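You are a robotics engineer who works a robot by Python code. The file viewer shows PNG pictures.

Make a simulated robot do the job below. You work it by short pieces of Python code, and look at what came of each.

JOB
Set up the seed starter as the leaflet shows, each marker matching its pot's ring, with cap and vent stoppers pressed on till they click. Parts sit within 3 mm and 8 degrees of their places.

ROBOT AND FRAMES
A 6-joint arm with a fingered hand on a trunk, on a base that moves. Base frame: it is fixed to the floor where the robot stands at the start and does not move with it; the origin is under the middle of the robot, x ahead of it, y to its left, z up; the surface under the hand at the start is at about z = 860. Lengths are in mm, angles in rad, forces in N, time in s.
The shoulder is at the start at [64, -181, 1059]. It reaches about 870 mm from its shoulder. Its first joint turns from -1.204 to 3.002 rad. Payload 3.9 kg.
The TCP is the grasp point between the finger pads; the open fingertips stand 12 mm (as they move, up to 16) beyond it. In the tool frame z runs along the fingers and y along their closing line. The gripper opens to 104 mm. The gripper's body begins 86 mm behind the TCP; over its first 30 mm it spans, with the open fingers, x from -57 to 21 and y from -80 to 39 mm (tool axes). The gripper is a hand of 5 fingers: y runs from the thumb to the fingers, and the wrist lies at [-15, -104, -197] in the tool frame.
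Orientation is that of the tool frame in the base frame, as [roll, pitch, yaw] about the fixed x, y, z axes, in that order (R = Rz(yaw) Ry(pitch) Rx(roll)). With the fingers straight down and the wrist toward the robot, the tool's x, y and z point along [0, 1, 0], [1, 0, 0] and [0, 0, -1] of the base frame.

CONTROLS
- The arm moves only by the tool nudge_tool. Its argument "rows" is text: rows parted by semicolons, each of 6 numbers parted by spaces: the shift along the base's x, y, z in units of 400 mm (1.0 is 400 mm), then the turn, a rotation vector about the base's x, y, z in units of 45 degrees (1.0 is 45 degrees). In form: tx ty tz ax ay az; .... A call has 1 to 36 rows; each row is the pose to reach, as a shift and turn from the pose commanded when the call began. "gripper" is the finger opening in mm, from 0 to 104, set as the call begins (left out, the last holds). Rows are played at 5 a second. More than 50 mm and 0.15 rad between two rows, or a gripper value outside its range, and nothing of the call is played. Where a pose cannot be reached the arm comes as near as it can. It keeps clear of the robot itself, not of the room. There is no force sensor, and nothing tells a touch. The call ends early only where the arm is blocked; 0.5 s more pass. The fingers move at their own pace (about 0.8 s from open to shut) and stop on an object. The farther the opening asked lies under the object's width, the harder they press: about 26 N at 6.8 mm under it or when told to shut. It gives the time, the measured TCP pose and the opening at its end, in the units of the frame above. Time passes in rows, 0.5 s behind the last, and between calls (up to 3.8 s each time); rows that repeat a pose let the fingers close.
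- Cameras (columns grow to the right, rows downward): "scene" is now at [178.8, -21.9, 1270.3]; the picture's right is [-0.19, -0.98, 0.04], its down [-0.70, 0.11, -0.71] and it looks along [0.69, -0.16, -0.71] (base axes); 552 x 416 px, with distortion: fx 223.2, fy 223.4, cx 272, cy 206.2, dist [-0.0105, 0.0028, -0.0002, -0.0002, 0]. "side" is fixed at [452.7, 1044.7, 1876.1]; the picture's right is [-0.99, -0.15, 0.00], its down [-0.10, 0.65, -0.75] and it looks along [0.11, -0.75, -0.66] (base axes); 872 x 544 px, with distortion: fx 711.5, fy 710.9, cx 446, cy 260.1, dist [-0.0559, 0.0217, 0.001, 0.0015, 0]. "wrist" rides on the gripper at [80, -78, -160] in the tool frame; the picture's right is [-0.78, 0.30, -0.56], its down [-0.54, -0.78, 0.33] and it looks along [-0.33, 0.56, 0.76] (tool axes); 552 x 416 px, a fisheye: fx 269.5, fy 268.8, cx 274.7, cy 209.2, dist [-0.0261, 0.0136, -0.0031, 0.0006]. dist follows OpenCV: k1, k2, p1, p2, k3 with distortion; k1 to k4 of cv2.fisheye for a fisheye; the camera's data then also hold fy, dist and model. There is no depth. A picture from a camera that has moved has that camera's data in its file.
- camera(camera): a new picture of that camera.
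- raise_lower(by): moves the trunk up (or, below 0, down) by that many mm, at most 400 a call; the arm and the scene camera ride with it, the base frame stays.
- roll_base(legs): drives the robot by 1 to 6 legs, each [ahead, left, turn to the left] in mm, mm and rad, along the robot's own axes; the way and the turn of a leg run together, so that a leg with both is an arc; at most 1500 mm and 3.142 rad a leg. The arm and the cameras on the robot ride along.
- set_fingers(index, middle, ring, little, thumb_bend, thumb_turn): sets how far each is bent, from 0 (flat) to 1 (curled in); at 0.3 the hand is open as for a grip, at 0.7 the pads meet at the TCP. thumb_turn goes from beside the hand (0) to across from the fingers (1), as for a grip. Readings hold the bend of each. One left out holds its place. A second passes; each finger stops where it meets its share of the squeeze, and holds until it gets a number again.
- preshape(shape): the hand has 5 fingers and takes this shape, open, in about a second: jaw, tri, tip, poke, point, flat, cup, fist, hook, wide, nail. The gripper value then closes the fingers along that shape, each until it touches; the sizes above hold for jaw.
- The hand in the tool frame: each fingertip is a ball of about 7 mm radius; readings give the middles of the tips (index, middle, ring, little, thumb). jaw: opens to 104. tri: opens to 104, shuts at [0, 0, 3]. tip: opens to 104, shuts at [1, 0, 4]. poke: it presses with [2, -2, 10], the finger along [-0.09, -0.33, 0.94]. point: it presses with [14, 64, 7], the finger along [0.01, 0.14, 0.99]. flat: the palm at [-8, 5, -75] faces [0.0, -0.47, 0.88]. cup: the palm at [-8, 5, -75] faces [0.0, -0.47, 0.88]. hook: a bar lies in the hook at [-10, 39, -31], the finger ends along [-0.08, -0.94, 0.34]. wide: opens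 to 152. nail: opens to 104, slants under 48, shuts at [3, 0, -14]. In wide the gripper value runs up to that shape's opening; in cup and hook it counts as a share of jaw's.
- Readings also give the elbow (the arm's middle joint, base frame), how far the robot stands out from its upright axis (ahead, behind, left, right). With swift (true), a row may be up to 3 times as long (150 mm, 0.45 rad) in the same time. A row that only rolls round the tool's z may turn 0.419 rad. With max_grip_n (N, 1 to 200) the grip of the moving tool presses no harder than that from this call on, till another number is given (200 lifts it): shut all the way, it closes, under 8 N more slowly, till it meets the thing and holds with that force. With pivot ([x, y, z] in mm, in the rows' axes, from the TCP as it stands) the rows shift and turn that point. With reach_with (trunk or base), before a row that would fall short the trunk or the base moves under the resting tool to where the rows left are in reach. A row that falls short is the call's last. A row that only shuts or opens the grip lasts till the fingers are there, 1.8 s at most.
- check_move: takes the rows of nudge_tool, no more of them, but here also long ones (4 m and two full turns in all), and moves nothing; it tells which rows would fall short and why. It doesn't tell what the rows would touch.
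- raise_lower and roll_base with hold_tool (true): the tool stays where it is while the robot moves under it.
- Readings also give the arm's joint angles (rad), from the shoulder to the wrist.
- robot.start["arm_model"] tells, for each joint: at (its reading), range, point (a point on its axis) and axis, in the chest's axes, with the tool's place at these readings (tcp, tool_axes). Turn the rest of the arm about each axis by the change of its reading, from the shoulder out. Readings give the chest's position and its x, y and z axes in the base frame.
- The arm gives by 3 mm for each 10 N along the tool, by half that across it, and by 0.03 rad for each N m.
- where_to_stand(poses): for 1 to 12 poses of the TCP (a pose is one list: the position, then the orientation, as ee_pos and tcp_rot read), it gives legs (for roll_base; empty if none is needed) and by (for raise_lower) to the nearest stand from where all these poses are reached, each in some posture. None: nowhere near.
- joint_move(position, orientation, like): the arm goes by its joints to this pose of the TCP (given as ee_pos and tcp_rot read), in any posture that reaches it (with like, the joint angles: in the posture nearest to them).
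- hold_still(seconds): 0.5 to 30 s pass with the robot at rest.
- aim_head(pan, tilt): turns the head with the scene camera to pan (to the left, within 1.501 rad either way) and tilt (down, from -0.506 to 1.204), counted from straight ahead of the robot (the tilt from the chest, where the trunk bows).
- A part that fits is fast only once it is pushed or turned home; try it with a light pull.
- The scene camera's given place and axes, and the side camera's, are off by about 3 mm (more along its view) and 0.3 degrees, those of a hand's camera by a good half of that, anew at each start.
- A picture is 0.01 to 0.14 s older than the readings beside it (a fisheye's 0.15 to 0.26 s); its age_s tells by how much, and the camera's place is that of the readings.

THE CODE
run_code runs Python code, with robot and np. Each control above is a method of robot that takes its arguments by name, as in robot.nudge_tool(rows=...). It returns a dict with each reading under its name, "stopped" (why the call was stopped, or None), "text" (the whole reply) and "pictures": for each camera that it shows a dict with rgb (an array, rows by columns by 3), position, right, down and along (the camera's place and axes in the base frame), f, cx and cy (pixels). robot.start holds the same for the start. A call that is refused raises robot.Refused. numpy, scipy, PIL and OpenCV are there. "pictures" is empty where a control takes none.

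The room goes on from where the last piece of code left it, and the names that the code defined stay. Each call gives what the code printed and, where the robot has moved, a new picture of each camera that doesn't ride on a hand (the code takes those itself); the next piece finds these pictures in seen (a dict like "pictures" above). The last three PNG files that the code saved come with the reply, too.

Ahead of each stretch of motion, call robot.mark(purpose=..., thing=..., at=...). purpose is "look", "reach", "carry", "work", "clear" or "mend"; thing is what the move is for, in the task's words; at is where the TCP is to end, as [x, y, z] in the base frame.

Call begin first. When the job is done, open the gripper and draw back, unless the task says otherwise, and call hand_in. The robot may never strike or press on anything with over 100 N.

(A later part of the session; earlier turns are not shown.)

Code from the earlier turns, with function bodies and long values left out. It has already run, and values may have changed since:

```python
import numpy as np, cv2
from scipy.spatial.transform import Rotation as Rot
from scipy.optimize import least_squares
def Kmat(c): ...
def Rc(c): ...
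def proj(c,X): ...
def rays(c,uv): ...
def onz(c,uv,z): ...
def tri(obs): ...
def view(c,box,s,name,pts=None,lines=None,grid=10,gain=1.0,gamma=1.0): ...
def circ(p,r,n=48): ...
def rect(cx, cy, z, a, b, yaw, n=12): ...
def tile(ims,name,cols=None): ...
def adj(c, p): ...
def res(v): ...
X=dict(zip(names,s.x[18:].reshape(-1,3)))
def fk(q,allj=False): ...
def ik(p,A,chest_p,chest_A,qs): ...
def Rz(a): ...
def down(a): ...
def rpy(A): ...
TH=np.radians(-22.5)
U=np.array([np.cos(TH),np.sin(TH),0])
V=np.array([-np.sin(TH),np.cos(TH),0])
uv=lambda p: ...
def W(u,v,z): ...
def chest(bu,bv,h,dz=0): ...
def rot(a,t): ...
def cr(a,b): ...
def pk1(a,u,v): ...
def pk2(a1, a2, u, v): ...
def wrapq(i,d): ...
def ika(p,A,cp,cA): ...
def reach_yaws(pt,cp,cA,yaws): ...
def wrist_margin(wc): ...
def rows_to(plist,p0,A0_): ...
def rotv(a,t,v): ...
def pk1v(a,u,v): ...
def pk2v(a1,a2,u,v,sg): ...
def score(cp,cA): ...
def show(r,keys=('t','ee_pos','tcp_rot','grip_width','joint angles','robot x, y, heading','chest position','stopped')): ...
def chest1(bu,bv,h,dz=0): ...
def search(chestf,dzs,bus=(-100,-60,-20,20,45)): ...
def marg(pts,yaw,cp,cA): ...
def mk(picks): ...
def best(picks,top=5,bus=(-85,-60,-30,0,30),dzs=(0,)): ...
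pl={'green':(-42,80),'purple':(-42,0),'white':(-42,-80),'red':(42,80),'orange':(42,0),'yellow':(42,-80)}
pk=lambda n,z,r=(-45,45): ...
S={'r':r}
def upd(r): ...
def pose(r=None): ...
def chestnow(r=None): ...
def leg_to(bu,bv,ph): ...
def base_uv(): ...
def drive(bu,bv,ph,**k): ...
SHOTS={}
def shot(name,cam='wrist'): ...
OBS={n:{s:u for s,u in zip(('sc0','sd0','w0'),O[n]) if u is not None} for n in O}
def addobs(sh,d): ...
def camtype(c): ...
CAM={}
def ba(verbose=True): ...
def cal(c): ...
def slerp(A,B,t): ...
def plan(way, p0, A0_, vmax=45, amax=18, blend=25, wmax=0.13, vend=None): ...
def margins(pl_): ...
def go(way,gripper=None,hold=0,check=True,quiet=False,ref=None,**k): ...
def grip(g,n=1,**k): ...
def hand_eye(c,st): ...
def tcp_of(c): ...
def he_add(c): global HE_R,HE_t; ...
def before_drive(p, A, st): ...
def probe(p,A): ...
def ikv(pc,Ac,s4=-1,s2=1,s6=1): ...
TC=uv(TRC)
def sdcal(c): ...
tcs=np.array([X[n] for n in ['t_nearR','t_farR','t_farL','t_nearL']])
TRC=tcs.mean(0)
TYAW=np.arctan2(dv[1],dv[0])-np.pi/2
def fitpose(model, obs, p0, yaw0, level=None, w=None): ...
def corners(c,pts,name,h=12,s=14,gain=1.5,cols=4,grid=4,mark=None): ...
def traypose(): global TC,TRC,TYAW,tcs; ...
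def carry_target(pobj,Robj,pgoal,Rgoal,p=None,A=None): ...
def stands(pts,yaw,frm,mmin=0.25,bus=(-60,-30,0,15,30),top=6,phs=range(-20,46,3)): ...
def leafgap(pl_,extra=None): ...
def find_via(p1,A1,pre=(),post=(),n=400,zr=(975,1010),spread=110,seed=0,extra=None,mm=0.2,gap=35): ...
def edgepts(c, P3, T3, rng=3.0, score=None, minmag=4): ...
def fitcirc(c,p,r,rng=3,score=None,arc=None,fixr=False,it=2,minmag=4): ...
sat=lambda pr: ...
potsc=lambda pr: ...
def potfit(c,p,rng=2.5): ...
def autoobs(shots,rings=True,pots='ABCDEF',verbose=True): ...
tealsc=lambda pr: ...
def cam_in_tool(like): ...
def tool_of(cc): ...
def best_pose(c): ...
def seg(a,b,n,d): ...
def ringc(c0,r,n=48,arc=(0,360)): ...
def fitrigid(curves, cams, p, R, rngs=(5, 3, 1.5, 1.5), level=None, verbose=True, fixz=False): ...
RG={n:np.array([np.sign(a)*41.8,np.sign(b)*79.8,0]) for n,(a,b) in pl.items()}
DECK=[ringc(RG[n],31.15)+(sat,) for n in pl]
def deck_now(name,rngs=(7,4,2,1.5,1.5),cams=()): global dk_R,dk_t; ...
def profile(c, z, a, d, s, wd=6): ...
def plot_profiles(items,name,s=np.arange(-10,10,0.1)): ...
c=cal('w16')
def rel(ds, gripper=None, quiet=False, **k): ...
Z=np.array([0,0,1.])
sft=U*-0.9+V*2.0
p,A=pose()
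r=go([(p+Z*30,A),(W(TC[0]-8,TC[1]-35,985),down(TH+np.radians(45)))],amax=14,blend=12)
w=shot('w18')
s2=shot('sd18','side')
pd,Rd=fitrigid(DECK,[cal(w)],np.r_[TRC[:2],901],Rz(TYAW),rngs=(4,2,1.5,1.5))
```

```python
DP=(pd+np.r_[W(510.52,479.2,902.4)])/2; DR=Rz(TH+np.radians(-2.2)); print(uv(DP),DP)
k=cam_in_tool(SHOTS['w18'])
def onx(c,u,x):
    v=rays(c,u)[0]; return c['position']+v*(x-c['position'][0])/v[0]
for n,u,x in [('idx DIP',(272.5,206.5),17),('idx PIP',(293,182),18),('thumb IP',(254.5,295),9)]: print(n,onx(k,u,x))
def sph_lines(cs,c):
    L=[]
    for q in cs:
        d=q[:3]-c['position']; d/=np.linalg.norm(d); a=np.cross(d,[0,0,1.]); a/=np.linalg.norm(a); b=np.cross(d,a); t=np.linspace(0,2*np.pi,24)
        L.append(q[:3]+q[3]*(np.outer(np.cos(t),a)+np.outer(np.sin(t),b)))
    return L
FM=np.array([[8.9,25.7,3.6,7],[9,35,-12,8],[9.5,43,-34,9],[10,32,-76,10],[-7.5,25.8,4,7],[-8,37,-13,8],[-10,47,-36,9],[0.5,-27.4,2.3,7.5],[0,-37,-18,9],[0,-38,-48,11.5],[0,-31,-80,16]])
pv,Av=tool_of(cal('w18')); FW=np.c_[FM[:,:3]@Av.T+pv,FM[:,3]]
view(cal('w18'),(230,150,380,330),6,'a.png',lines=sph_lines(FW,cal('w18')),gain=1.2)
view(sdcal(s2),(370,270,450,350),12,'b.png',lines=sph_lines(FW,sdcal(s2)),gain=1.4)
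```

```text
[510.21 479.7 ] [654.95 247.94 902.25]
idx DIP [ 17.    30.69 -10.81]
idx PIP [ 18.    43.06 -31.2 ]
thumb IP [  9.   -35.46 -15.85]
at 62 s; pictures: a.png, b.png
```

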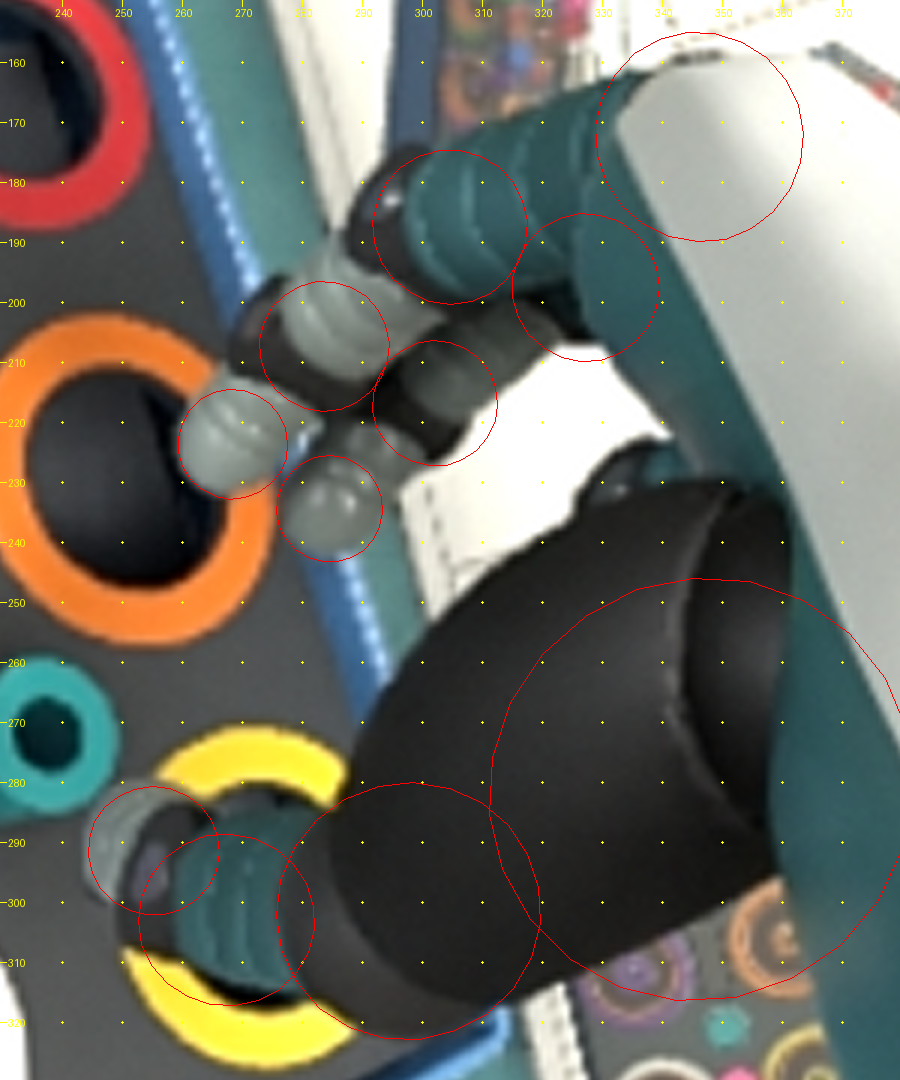

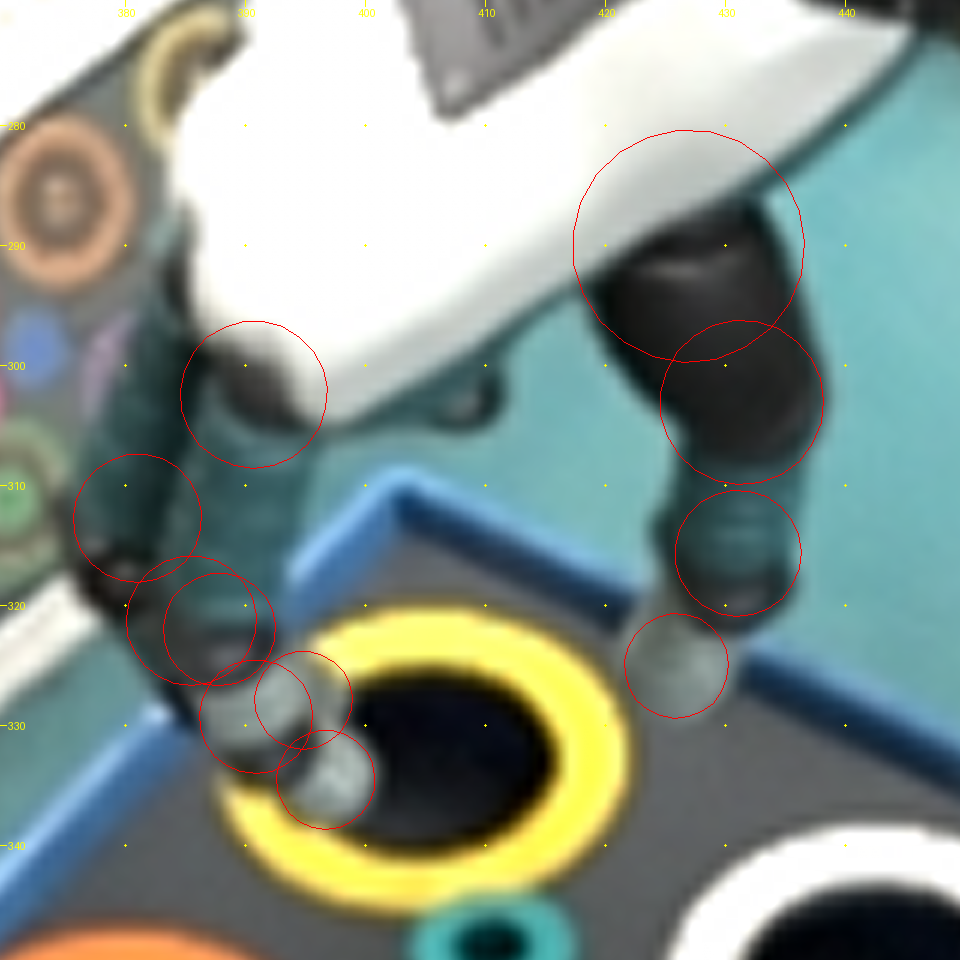

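```python
def fingers(op):
    d=(op-37)/2
    ch=[[(8.9,25.7+d,3.6,7),(9.5,32+d*.85,-11,8),(10.5,43+d*.55,-31,9),(10,32,-76,10)],
        [(-7.7,25.8+d,4,7),(-8.5,37+d*.85,-9,8),(-10,50+d*.55,-28,9),(-12,36,-76,10)],
        [(0.3,-27.4-d,2.5,7.5),(0,-35.5-d*.75,-16,9),(0,-38-d*.4,-48,11.5),(0,-31,-80,16)],
        [(-25,-7,-55,7),(-27,12,-47,9),(-28,30,-45,9)],[(-36,-8,-61,7),(-42,10,-53,8),(-45,25,-52,8)]]
    return np.concatenate([np.linspace(a,b,6) for c_ in ch for a,b in zip(c_[:-1],c_[1:])])
def cyl_gap(Pw,r,cyls):
    g=[]
    for c0,rad,z0,z1 in cyls:
        dr=np.hypot(Pw[:,0]-c0[0],Pw[:,1]-c0[1])-rad; dz=np.maximum(Pw[:,2]-z1,z0-Pw[:,2])
        g.append((np.where((dr>0)&(dz>0),np.hypot(dr,dz),np.maximum(dr,dz))-r).min())
    return np.array(g)
def potcyl(p): return [(p,24.5,p[2]-17,p[2]),(p,19,p[2]-46,p[2]-17)]
bluesc=lambda pr:pr[...,2]-0.5*pr[...,1]
for sh in ('w10','w11'):
    c=cal(sh); o=fitcirc(c,X['blue'],12.5,score=lambda pr:pr[...,2]*1.0); print(sh,o); OBS['blue'][sh]=tuple(proj(c,o[0])[0])
    o=fitcirc(c,X['pinkA'],12.5,score=lambda pr:pr[...,2]*1.0); print(sh,o); OBS['pinkA'][sh]=tuple(proj(c,o[0])[0])
ba(False); print(X['blue'],uv(X['blue']),X['pinkA'])
cy=sum([potcyl(X['pot'+n]) for n in 'BCDE'],[])
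F=fingers(33)
for y in range(-70,140,5):
    A=down(TH+np.radians(y)); Pw=F[:,:3]@A.T+np.r_[X['blue'][:2],883.5]; g=cyl_gap(Pw,F[:,3],cy)
    if g.min()>0: print(y,g.reshape(4,2).min(1))
tile([view(cal('w11'),(5,100,65,160),10,None,lines=[circ(X['blue'],13),circ(X['blue']-Z*14.5,13)]),view(cal('w11'),(100,15,160,75),10,None,lines=[circ(X['pinkA'],13),circ(X['pinkA']-Z*14,13)])],'a.png')
```

```text
w10 (array([ 517.27, -191.38,  883.96]), np.float64(12.657281330833811), 1.0)
w10 (array([577.03, -78.83, 888.55]), np.float64(12.472872001736283), 1.0)
w11 (array([ 517.31, -191.09,  883.96]), np.float64(12.80446789313976), 0.78)
w11 (array([577.09, -78.73, 888.55]), np.float64(12.569383802008103), 1.0)
[ 517.39 -191.42  884.01] [551.26  21.15] [577.11 -79.33 888.74]
-55 [31.22 13.26  2.59  7.33]
-50 [28.19 13.29  3.25  4.51]
-45 [24.72 11.55  3.25  1.87]
110 [14.36 27.14  0.73  7.34]
115 [15.37 24.92  3.68  3.67]
120 [16.81 23.    6.72  0.14]
at 62 s; pictures: a.png
```

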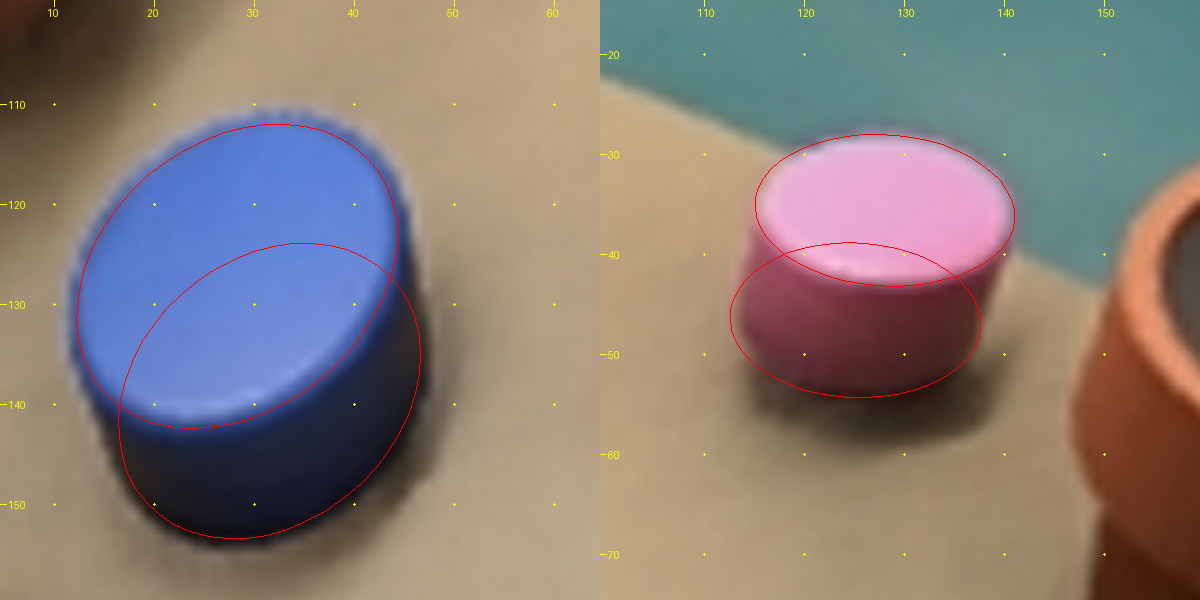

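```python
for x in (-14,-18,-22): print(onx(k,(333,231),x))
x,e=tri([(cal('w18'),np.array((333,231))),(sdcal(s2),np.array((408.5,303)))]); print(Av.T@(x-pv),e)
pv,Av=tool_of(cal('w18'))
FM=np.array([[-24.5,-6.9,-54.6,7],[-26,15,-34,9],[-25,-5,-45,8],[-36,-8,-61,7],[-40,13,-44,8]])
ims=[]
for wn,sn,cam_ in [('w18','sd18',sdcal),('w18','sc18',cal),('w9','sd9',sdcal),('w10','sd10',sdcal),('w12','sd12',sdcal),('w17','sd17',sdcal)]:
    pv,Av=tool_of(cal(wn)); c=cam_(SHOTS[sn]); FW=np.c_[FM[:,:3]@Av.T+pv,FM[:,3]]; u,v=proj(c,FW[1,:3])[0]; h=28 if sn[1]=='d' else 20
    ims.append(view(c,(u-h,v-h,u+h,v+h),220/h,None,lines=sph_lines(FW,c),gain=1.8,grid=0))
tile(ims,'a.png',3)
```

```text
[-14.    16.5  -45.57]
[-18.    20.56 -40.72]
[-22.    24.63 -35.87]
[  0.64   1.88 -62.71] [-0.64 -0.04 -0.58 -1.85]
at 62 s; pictures: a.png
```

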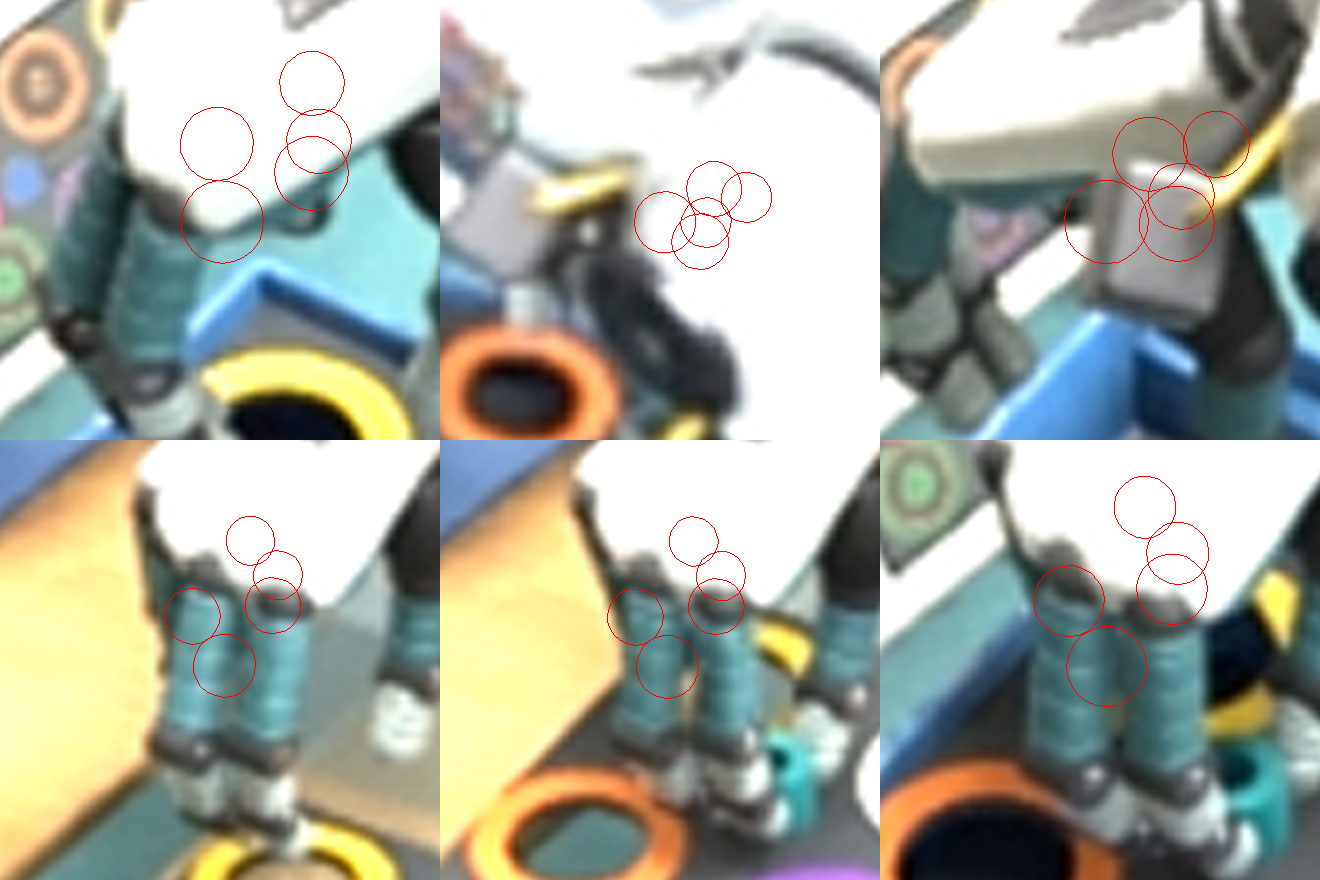

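```python
def fingers(op):
    d=(op-37)/2
    ch=[[(8.9,25.7+d,3.6,7),(9.5,32+d*.85,-11,8),(10.5,43+d*.55,-31,9),(10,32,-76,10)],
        [(-7.7,25.8+d,4,7),(-8.5,37+d*.85,-9,8),(-10,50+d*.55,-28,9),(-12,36,-76,10)],
        [(0.3,-27.4-d,2.5,7.5),(0,-35.5-d*.75,-16,9),(0,-38-d*.4,-48,11.5),(0,-31,-80,16)],
        [(-25,-7,-55,7),(-25,-1,-39,8),(-26,22,-38,9),(-29,33,-78,10)],[(-36,-8,-61,7),(-39,0,-47,8),(-42,20,-46,8.5),(-46,30,-80,10)]]
    return np.concatenate([np.linspace(a,b,6) for c_ in ch for a,b in zip(c_[:-1],c_[1:])])
def hand(yaw,tilt=0):
    # tilt>0 leans the top of the hand toward its index side
    return down(TH+np.radians(yaw))@Rot.from_rotvec([0,-np.radians(tilt),0]).as_matrix()
print(down(TH).T@(hand(0,10)@[0,0,-100]))
F=fingers(33)
for tl in (0,6,9,12):
    for y in (-60,-55,-50,-45,-40):
        A=hand(y,tl); Pw=(F[:,:3]-[0,0,3.5])@A.T+np.r_[X['blue'][:2],879]; g=cyl_gap(Pw,F[:,3],cy); print(tl,y,g.reshape(4,2).min(1))
NECK=DP+DR@[0,39.8,19.6]; TUBE=DP+DR@[0,-39.8,19.8]
RING={n:DP+DR@RG[n] for n in pl}
def search_stand(items,top=5,bus=(-78,-50,-20),bvs=range(300,700,20),phs=range(0,40,3),frm=None,cap=0.3):
    # items: name -> (point, list of candidate orientations labelled)
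    N=list(items); R=[]
    PP=np.concatenate([[items[n][0]+Z*h for h in (0,65)] for n in N for a in items[n][1]]); AA=np.concatenate([[hand(*a)]*2 for n in N for a in items[n][1]])
    cuts=np.cumsum([len(items[n][1]) for n in N])[:-1]
    for bu in bus:
        for bv in bvs:
            for ph in phs:
                cp,cA=chest1(bu,bv,TH+np.radians(ph)); m=ikv((PP-cp)@cA,cA.T@AA)[1].reshape(-1,2).min(1); ms=np.split(m,cuts)
                mm=min(x.max() for x in ms); d=0 if frm is None else np.hypot(bu-frm[0],bv-frm[1])+5*abs(ph-frm[2])
                R.append((min(mm,cap)-d*1e-4,round(float(mm),2),(bu,bv,ph),{n:(items[n][1][x.argmax()],round(float(x.max()),2)) for n,x in zip(N,ms)}))
    R.sort(key=lambda r:-r[0])
    for x in R[:top]: print('  ',x[1:])
    return R
ys=lambda a,b,t=0:[(y,t) for y in range(a,b+1,5)]
R=search_stand({'blue':(X['blue'],[(-50,9)]),'neck':(NECK+Z*5,ys(-50,60,9)),'float':(X['float']-Z*4,ys(-45,45)),'tube':(TUBE+Z*15,ys(-45,60))})
```

```text
[ 17.36  -0.   -98.48]
0 -60 [34.21 13.85 -4.74 10.21]
0 -55 [31.25 13.26 -4.75  7.24]
0 -50 [28.19 13.29 -4.74  4.4 ]
0 -45 [24.72 11.55 -4.61  1.74]
0 -40 [20.97  9.19 -4.05 -0.66]
6 -60 [31.25 12.3  -1.55 14.11]
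6 -55 [27.57 12.27 -1.42 11.02]
6 -50 [23.89 12.63 -1.04  7.99]
6 -45 [20.26 10.18 -0.35  5.08]
6 -40 [16.71  8.37  0.71  2.34]
9 -60 [29.   11.63  0.21 15.18]
9 -55 [25.43 11.88  0.5  12.29]
9 -50 [21.68 11.76  1.08  9.51]
9 -45 [18.    9.57  1.95  6.75]
9 -40 [14.42  8.05  3.15  3.89]
12 -60 [26.44 11.03  2.02 16.15]
12 -55 [22.91 11.56  2.51 13.24]
12 -50 [19.5  10.93  3.26 10.4 ]
12 -45 [15.78  9.01  4.29  7.69]
12 -40 [12.16  7.8   5.6   5.15]
   (0.16, (-78, 540, 18), {'blue': ((-50, 9), 0.43), 'neck': ((60, 9), 0.21), 'float': ((-45, 0), 0.16), 'tube': ((45, 0), 0.4)})
   (0.12, (-50, 560, 15), {'blue': ((-50, 9), 0.51), 'neck': ((60, 9), 0.16), 'float': ((-45, 0), 0.12), 'tube': ((45, 0), 0.39)})
   (0.11, (-78, 520, 15), {'blue': ((-50, 9), 0.45), 'neck': ((60, 9), 0.11), 'float': ((-45, 0), 0.31), 'tube': ((50, 0), 0.32)})
   (0.11, (-78, 540, 15), {'blue': ((-50, 9), 0.36), 'neck': ((60, 9), 0.16), 'float': ((-45, 0), 0.11), 'tube': ((45, 0), 0.36)})
   (0.1, (-50, 540, 15), {'blue': ((-50, 9), 0.5), 'neck': ((60, 9), 0.11), 'float': ((-30, 0), 0.1), 'tube': ((50, 0), 0.35)})
at 62 s; pictures: none, as the robot has not moved
```

```python
AC=hand(-43,10)
def tcp_for(c0,A,zt=3.5):
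    # TCP such that the middle between the fingertip centres is at c0
    return np.array(c0)-A@[0.3,-0.3,zt]
capg=np.r_[X['blue'][:2],879.3]
robot.mark(purpose='reach',thing='blue cap',at=[float(v) for v in tcp_for(capg,AC)])
drive(-70,535,17); p,A=pose(); print(uv(p))
way=find_via(tcp_for(capg+Z*58,AC),AC,n=120,zr=(965,985),spread=60)
r=go(way,gripper=33); print(r['fingertips'])
w=shot('w19'); he_add(w); autoobs(['w19'],rings=False,pots='ABCDE'); ba(False)
c=cal('w19'); pv,Av=tool_of(c); print(pv-pose()[0])
o=fitcirc(c,X['blue'],12.7,score=lambda pr:pr[...,2]*1.0); print(o,X['blue'])
view(c,(0,0,552,416),2.2,'a.png',grid=50,lines=[circ(X['blue'],13.5)])
```

```text
leg [ 97.26 183.28  -0.58] -> base [-68.63 532.58  16.89] None
[457.33 328.41]
via [494.01 208.66] 967 yaw -7 min margin 0.34 leaf gap 113
t 67.4 rows 10 tcp [ 517.7 -190.3  940.2] err [-0.1   1.26 -0.6 ] rot err mrad [ 1.3   3.3  -1.06] grip 32.8 stopped None
[[8.7, 23.3, 4.2], [-8.8, 22.5, 3.6], [-24.5, -6.9, -54.6], [-35.8, -8.2, -61.4], [-0.1, -24.0, 3.1]]
w19 [('potA', np.float64(24.4), np.float64(21.3)), ('potB', np.float64(24.5), np.float64(21.2)), ('potC', np.float64(24.9), np.float64(21.0)), ('potE', np.float64(24.4), np.float64(21.2))]
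[-0.91  0.52  0.9 ]
(array([ 517.51, -191.2 ,  883.9 ]), np.float64(12.599780728069888), 0.62) [ 517.34 -191.72  883.9 ]
at 67 s; pictures: scene, side, a.png
```

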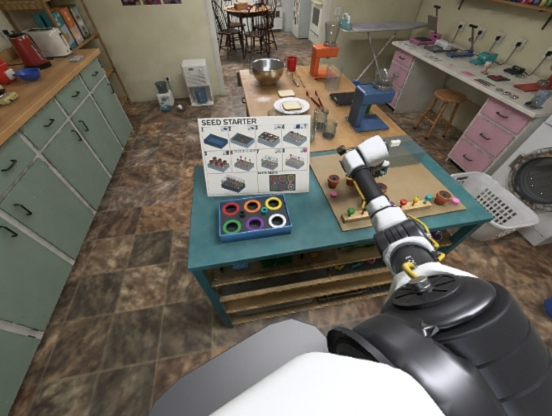

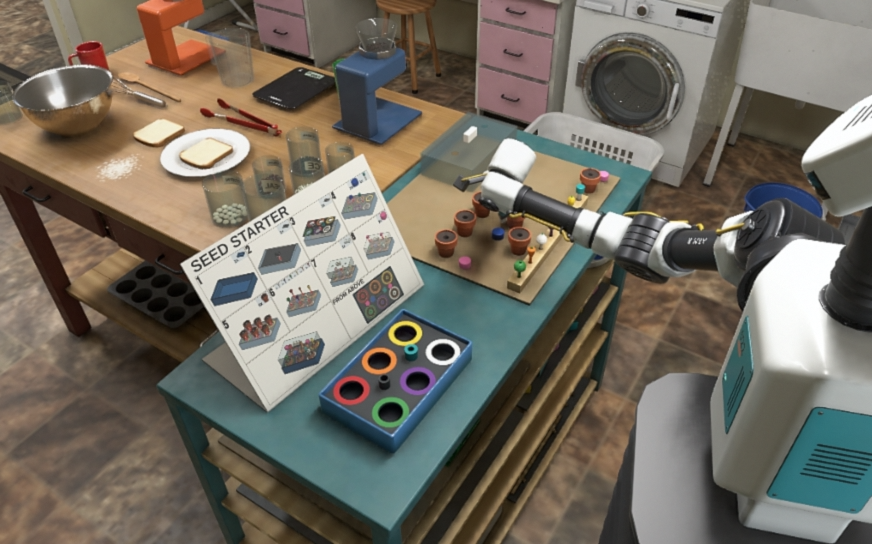

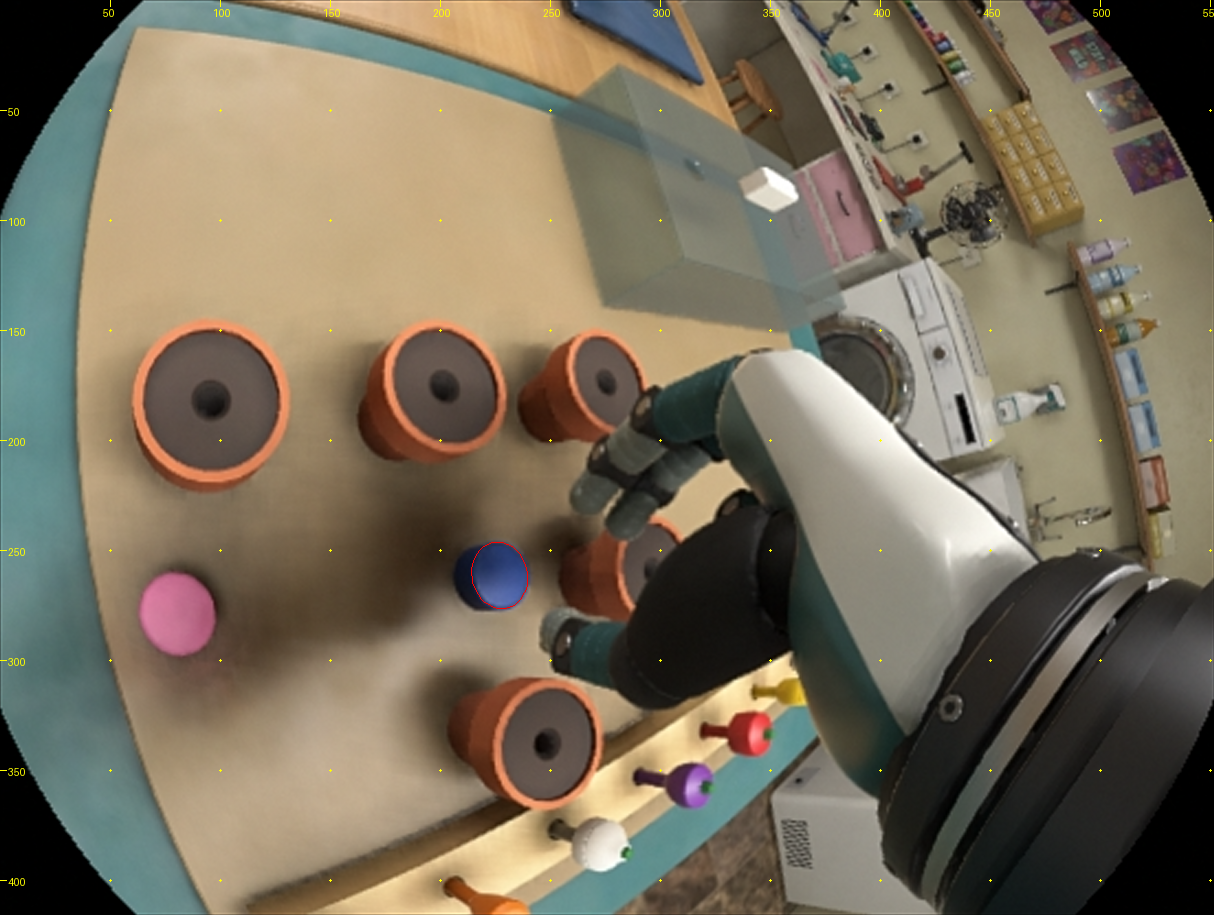

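```python
capg=np.r_[(o[0][:2]+X['blue'][:2])/2,879.3]; tg_=tcp_for(capg,AC)
r=go([(tg_+Z*22,AC),(tg_,AC)],ref=best_pose(c),amax=10,vmax=20,blend=5,vend=4)
w=shot('w20'); he_add(w); autoobs(['w20'],rings=False,pots='ABCE'); ba(False)
c=cal('w20'); pv,Av=tool_of(c); print(pv-pose()[0])
print('cap mid in tool',Av.T@(capg-pv),r['fingertips'])
view(c,(0,0,552,416),2.2,'a.png',grid=50,lines=[circ(X['blue'],13.5),circ(X['potD'],24.5),circ(X['potE'],24.5)])
```

```text
t 68.9 rows 6 tcp [ 517.3 -191.9  883.4] err [-0.53 -0.3   0.6 ] rot err mrad [ 1.3   3.3  -1.06] grip 32.8 stopped None
w20 [('potA', np.float64(23.8), np.float64(20.8)), ('potB', np.float64(23.9), np.float64(20.7)), ('potC', np.float64(25.0), np.float64(20.4))]
[ 1.6  -0.18  1.5 ]
cap mid in tool [-0.09 -1.17  5.71] [[8.2, 23.4, 4.3], [-8.8, 22.5, 3.6], [-24.5, -6.9, -54.6], [-35.8, -8.2, -61.4], [-0.1, -24.0, 3.1]]
at 69 s; pictures: scene, side, a.png
```

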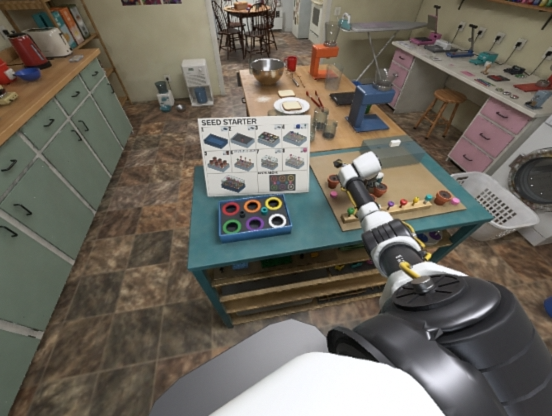

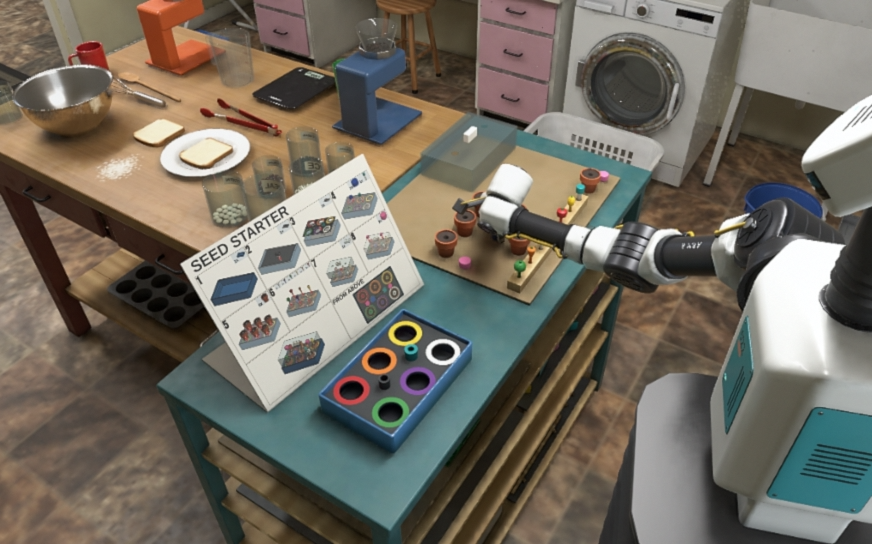

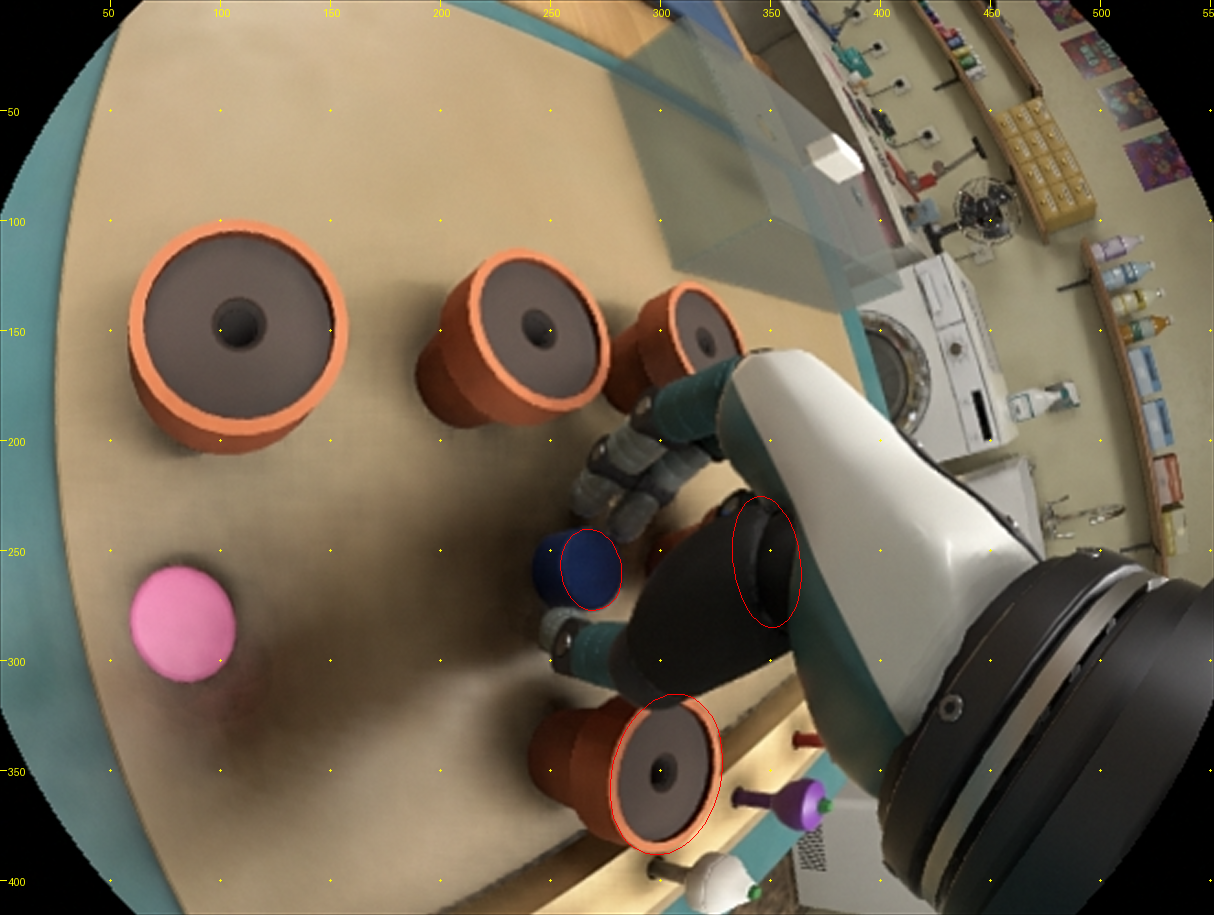

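```python
def potcurves(p): return [ringc(p,24.3,60)+(potsc,),ringc(p,21.15,60)+(lambda pr:-potsc(pr),)]
def localize(c,curves,rngs=(3,2,1.5),sp=1.5,sr=0.004):
    # move the camera (weak prior on its reading) so that the world curves fit
    c0=c; v=np.zeros(6)
    for rng in rngs:
        c=adj(c0,v); data=[]
        for Pm,Dm,sc_ in curves:
            e,ok,nn=edgepts(c,Pm,Dm,rng,sc_)
            if ok.any(): data.append((Pm[ok],e[ok],nn[ok]))
        Pm,e,nn=[np.concatenate(x) for x in zip(*data)]; sg=np.r_[[sp]*3,[sr]*3]
        s=least_squares(lambda x:np.r_[((proj(adj(c0,x*sg),Pm)-e)*nn).sum(1),x*0.35],v/sg,loss='cauchy',f_scale=max(0.35,rng/4)); v=s.x*sg
    c=adj(c0,v); print('localize shift',c['position']-c0['position'],'mrad',v[3:]*1000,'inl',int((abs(s.fun)<0.5).sum()),'/',len(s.fun)); return c
for sh in ('w11','w19','w20'):
    c=localize(cal(SHOTS[sh]),sum([potcurves(X['pot'+n]) for n in 'ABCE'],[])); pv,Av=tool_of(c); print(sh,pv,SHOTS[sh]['state']['ee_pos'])
print('cap mid in tool',Av.T@(capg-pv))
```

```text
localize shift [-1.19 -0.44  0.09] mrad [ 4.37  5.35 -7.18] inl 348 / 366
w11 [ 696.06 -283.65  890.19] [696.6, -285.1, 889.3]
localize shift [ 0.51  0.18 -0.63] mrad [-2.91  0.78 -2.27] inl 437 / 464
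w19 [ 517.19 -190.04  940.73] [517.7, -190.3, 940.2]
localize shift [-0.35  0.42  2.24] mrad [-6.04  0.72 -2.86] inl 400 / 431
w20 [ 518.58 -191.64  885.64] [517.3, -191.9, 883.4]
cap mid in tool [ 0.17 -0.6   6.42]
at 69 s; pictures: none, as the robot has not moved
```

```python
rel([-Z*2.5,-Z*2.5]); grip(0,max_grip_n=14)
p,A=pose()
robot.mark(purpose='carry',thing='blue cap',at=[float(v) for v in NECK+Z*2])
for y in range(20,75,5): print(y,ikv(((np.array([NECK+Z*3,NECK+Z*50])-chestnow()[0])@chestnow()[1]),np.array([chestnow()[1].T@hand(y,10)]*2))[1])
w=shot('w21'); he_add(w)
view(cal(w),(220,200,320,310),8,'a.png',gain=2,gamma=0.8)
```

```text
t 69.6 moved uv [0.28 0.11] dz -0.3 z 883.1 grip 32.7 None
t 70.8 grip 20.6 tcp [520.4, -192.1, 883.0] tips [[8.7, 15.7, 3.7], [-9.2, 15.7, 4.0], [-25.7, -7.3, -58.5], [-36.0, -8.1, -63.8], [0.8, -19.0, 2.5]] None
20 [-0.06 -0.03]
25 [-0.04  0.  ]
30 [-0.01  0.03]
35 [0.02 0.06]
40 [0.05 0.09]
45 [0.08 0.12]
50 [0.11 0.15]
55 [0.13 0.18]
60 [0.16 0.21]
65 [0.19 0.23]
70 [0.21 0.26]
at 71 s; pictures: scene, side, a.png
```

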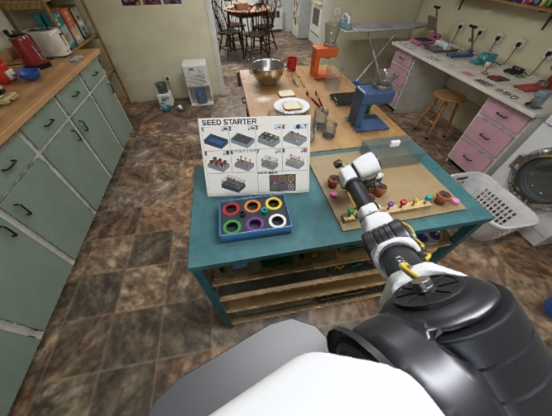

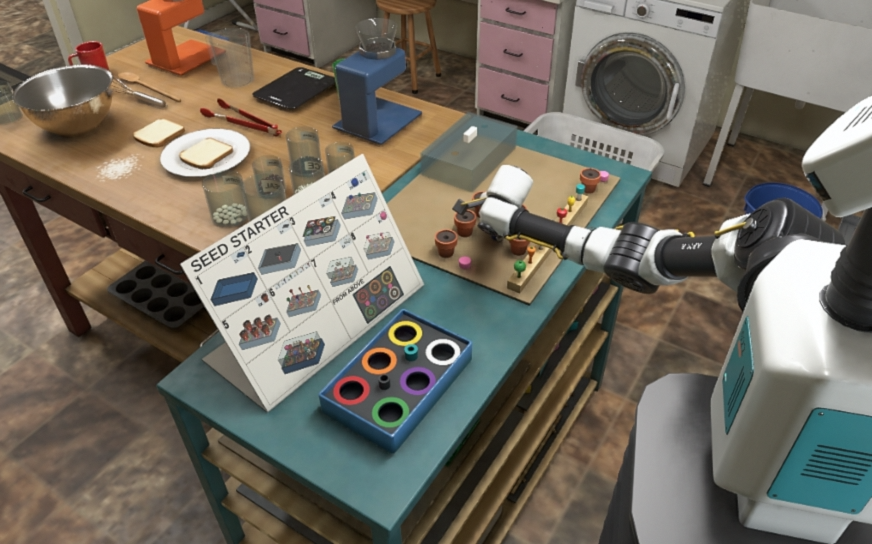

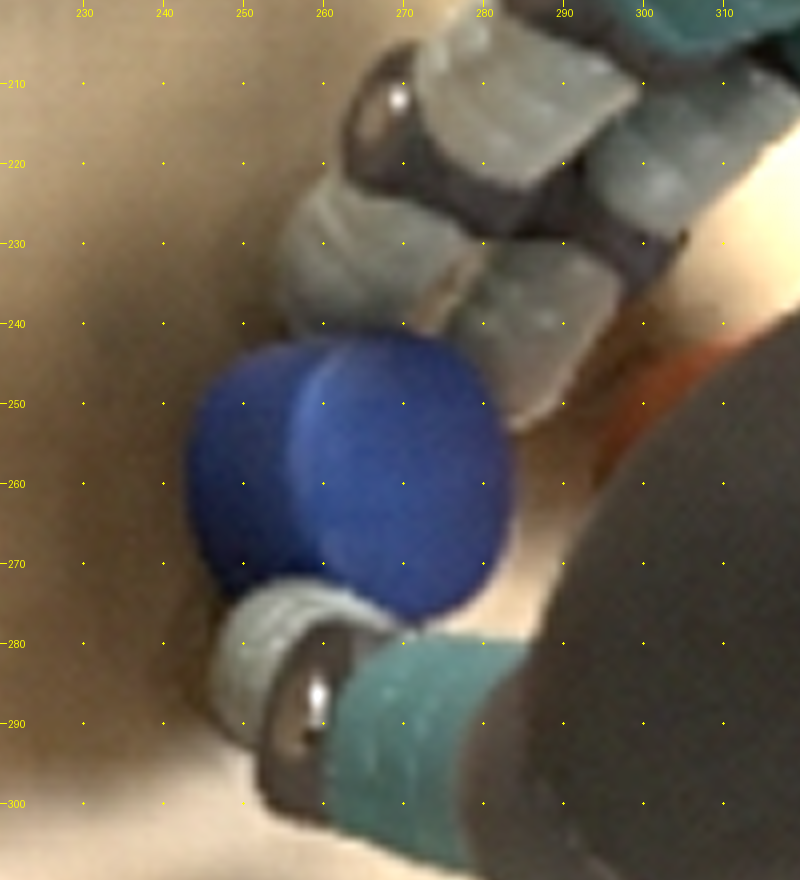

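```python
p,A=pose(); AN=hand(60,10)
pre=[(p+Z*62,A)]
tgt=tcp_for(NECK+Z*(9+14.5-3.5),AN)
way=find_via(tgt+Z*22,AN,pre=pre,post=[(tgt,AN)],n=100,zr=(965,980),spread=50,mm=0.14)
r=go(way,blend=18,vend=8); print(r['fingertips'])
w=shot('w22'); he_add(w); s2=shot('sd22','side'); s3=shot('sc22','scene')
DECKW=[(a@DR.T+DP,b@DR.T,s) for a,b,s in DECK]
c=localize(cal(w),DECKW); CAM['w22']=c
view(c,(100,100,400,416),3.4,'a.png',grid=20,gain=1.2,lines=[circ(NECK,8.7)])
view(c,(220,200,320,310),8,'b.png',gain=1.6,gamma=0.8,lines=[circ(NECK,8.7),circ(NECK-Z*19.6,8.7)])
view(sdcal(s2),(355,335,415,395),14,'c.png',gain=1.4,lines=[circ(NECK,8.7)])
```

```text
via [529.26 324.64] 966 yaw 23 min margin 0.18 leaf gap 70
t 75.0 rows 19 tcp [670.  283.8 942.8] err [-1.63 -0.73 -2.55] rot err mrad [0.86 1.4  2.6 ] grip 18.9 stopped None
[[8.7, 15.7, 3.7], [-9.2, 15.7, 4.0], [-25.1, -4.2, -65.8], [-36.7, -5.2, -71.5], [0.8, -19.0, 2.5]]
localize shift [-0.82 -1.87  4.15] mrad [-0.86  2.77 -1.13] inl 193 / 221
at 75 s; pictures: scene, side, a.png, b.png, c.png
```

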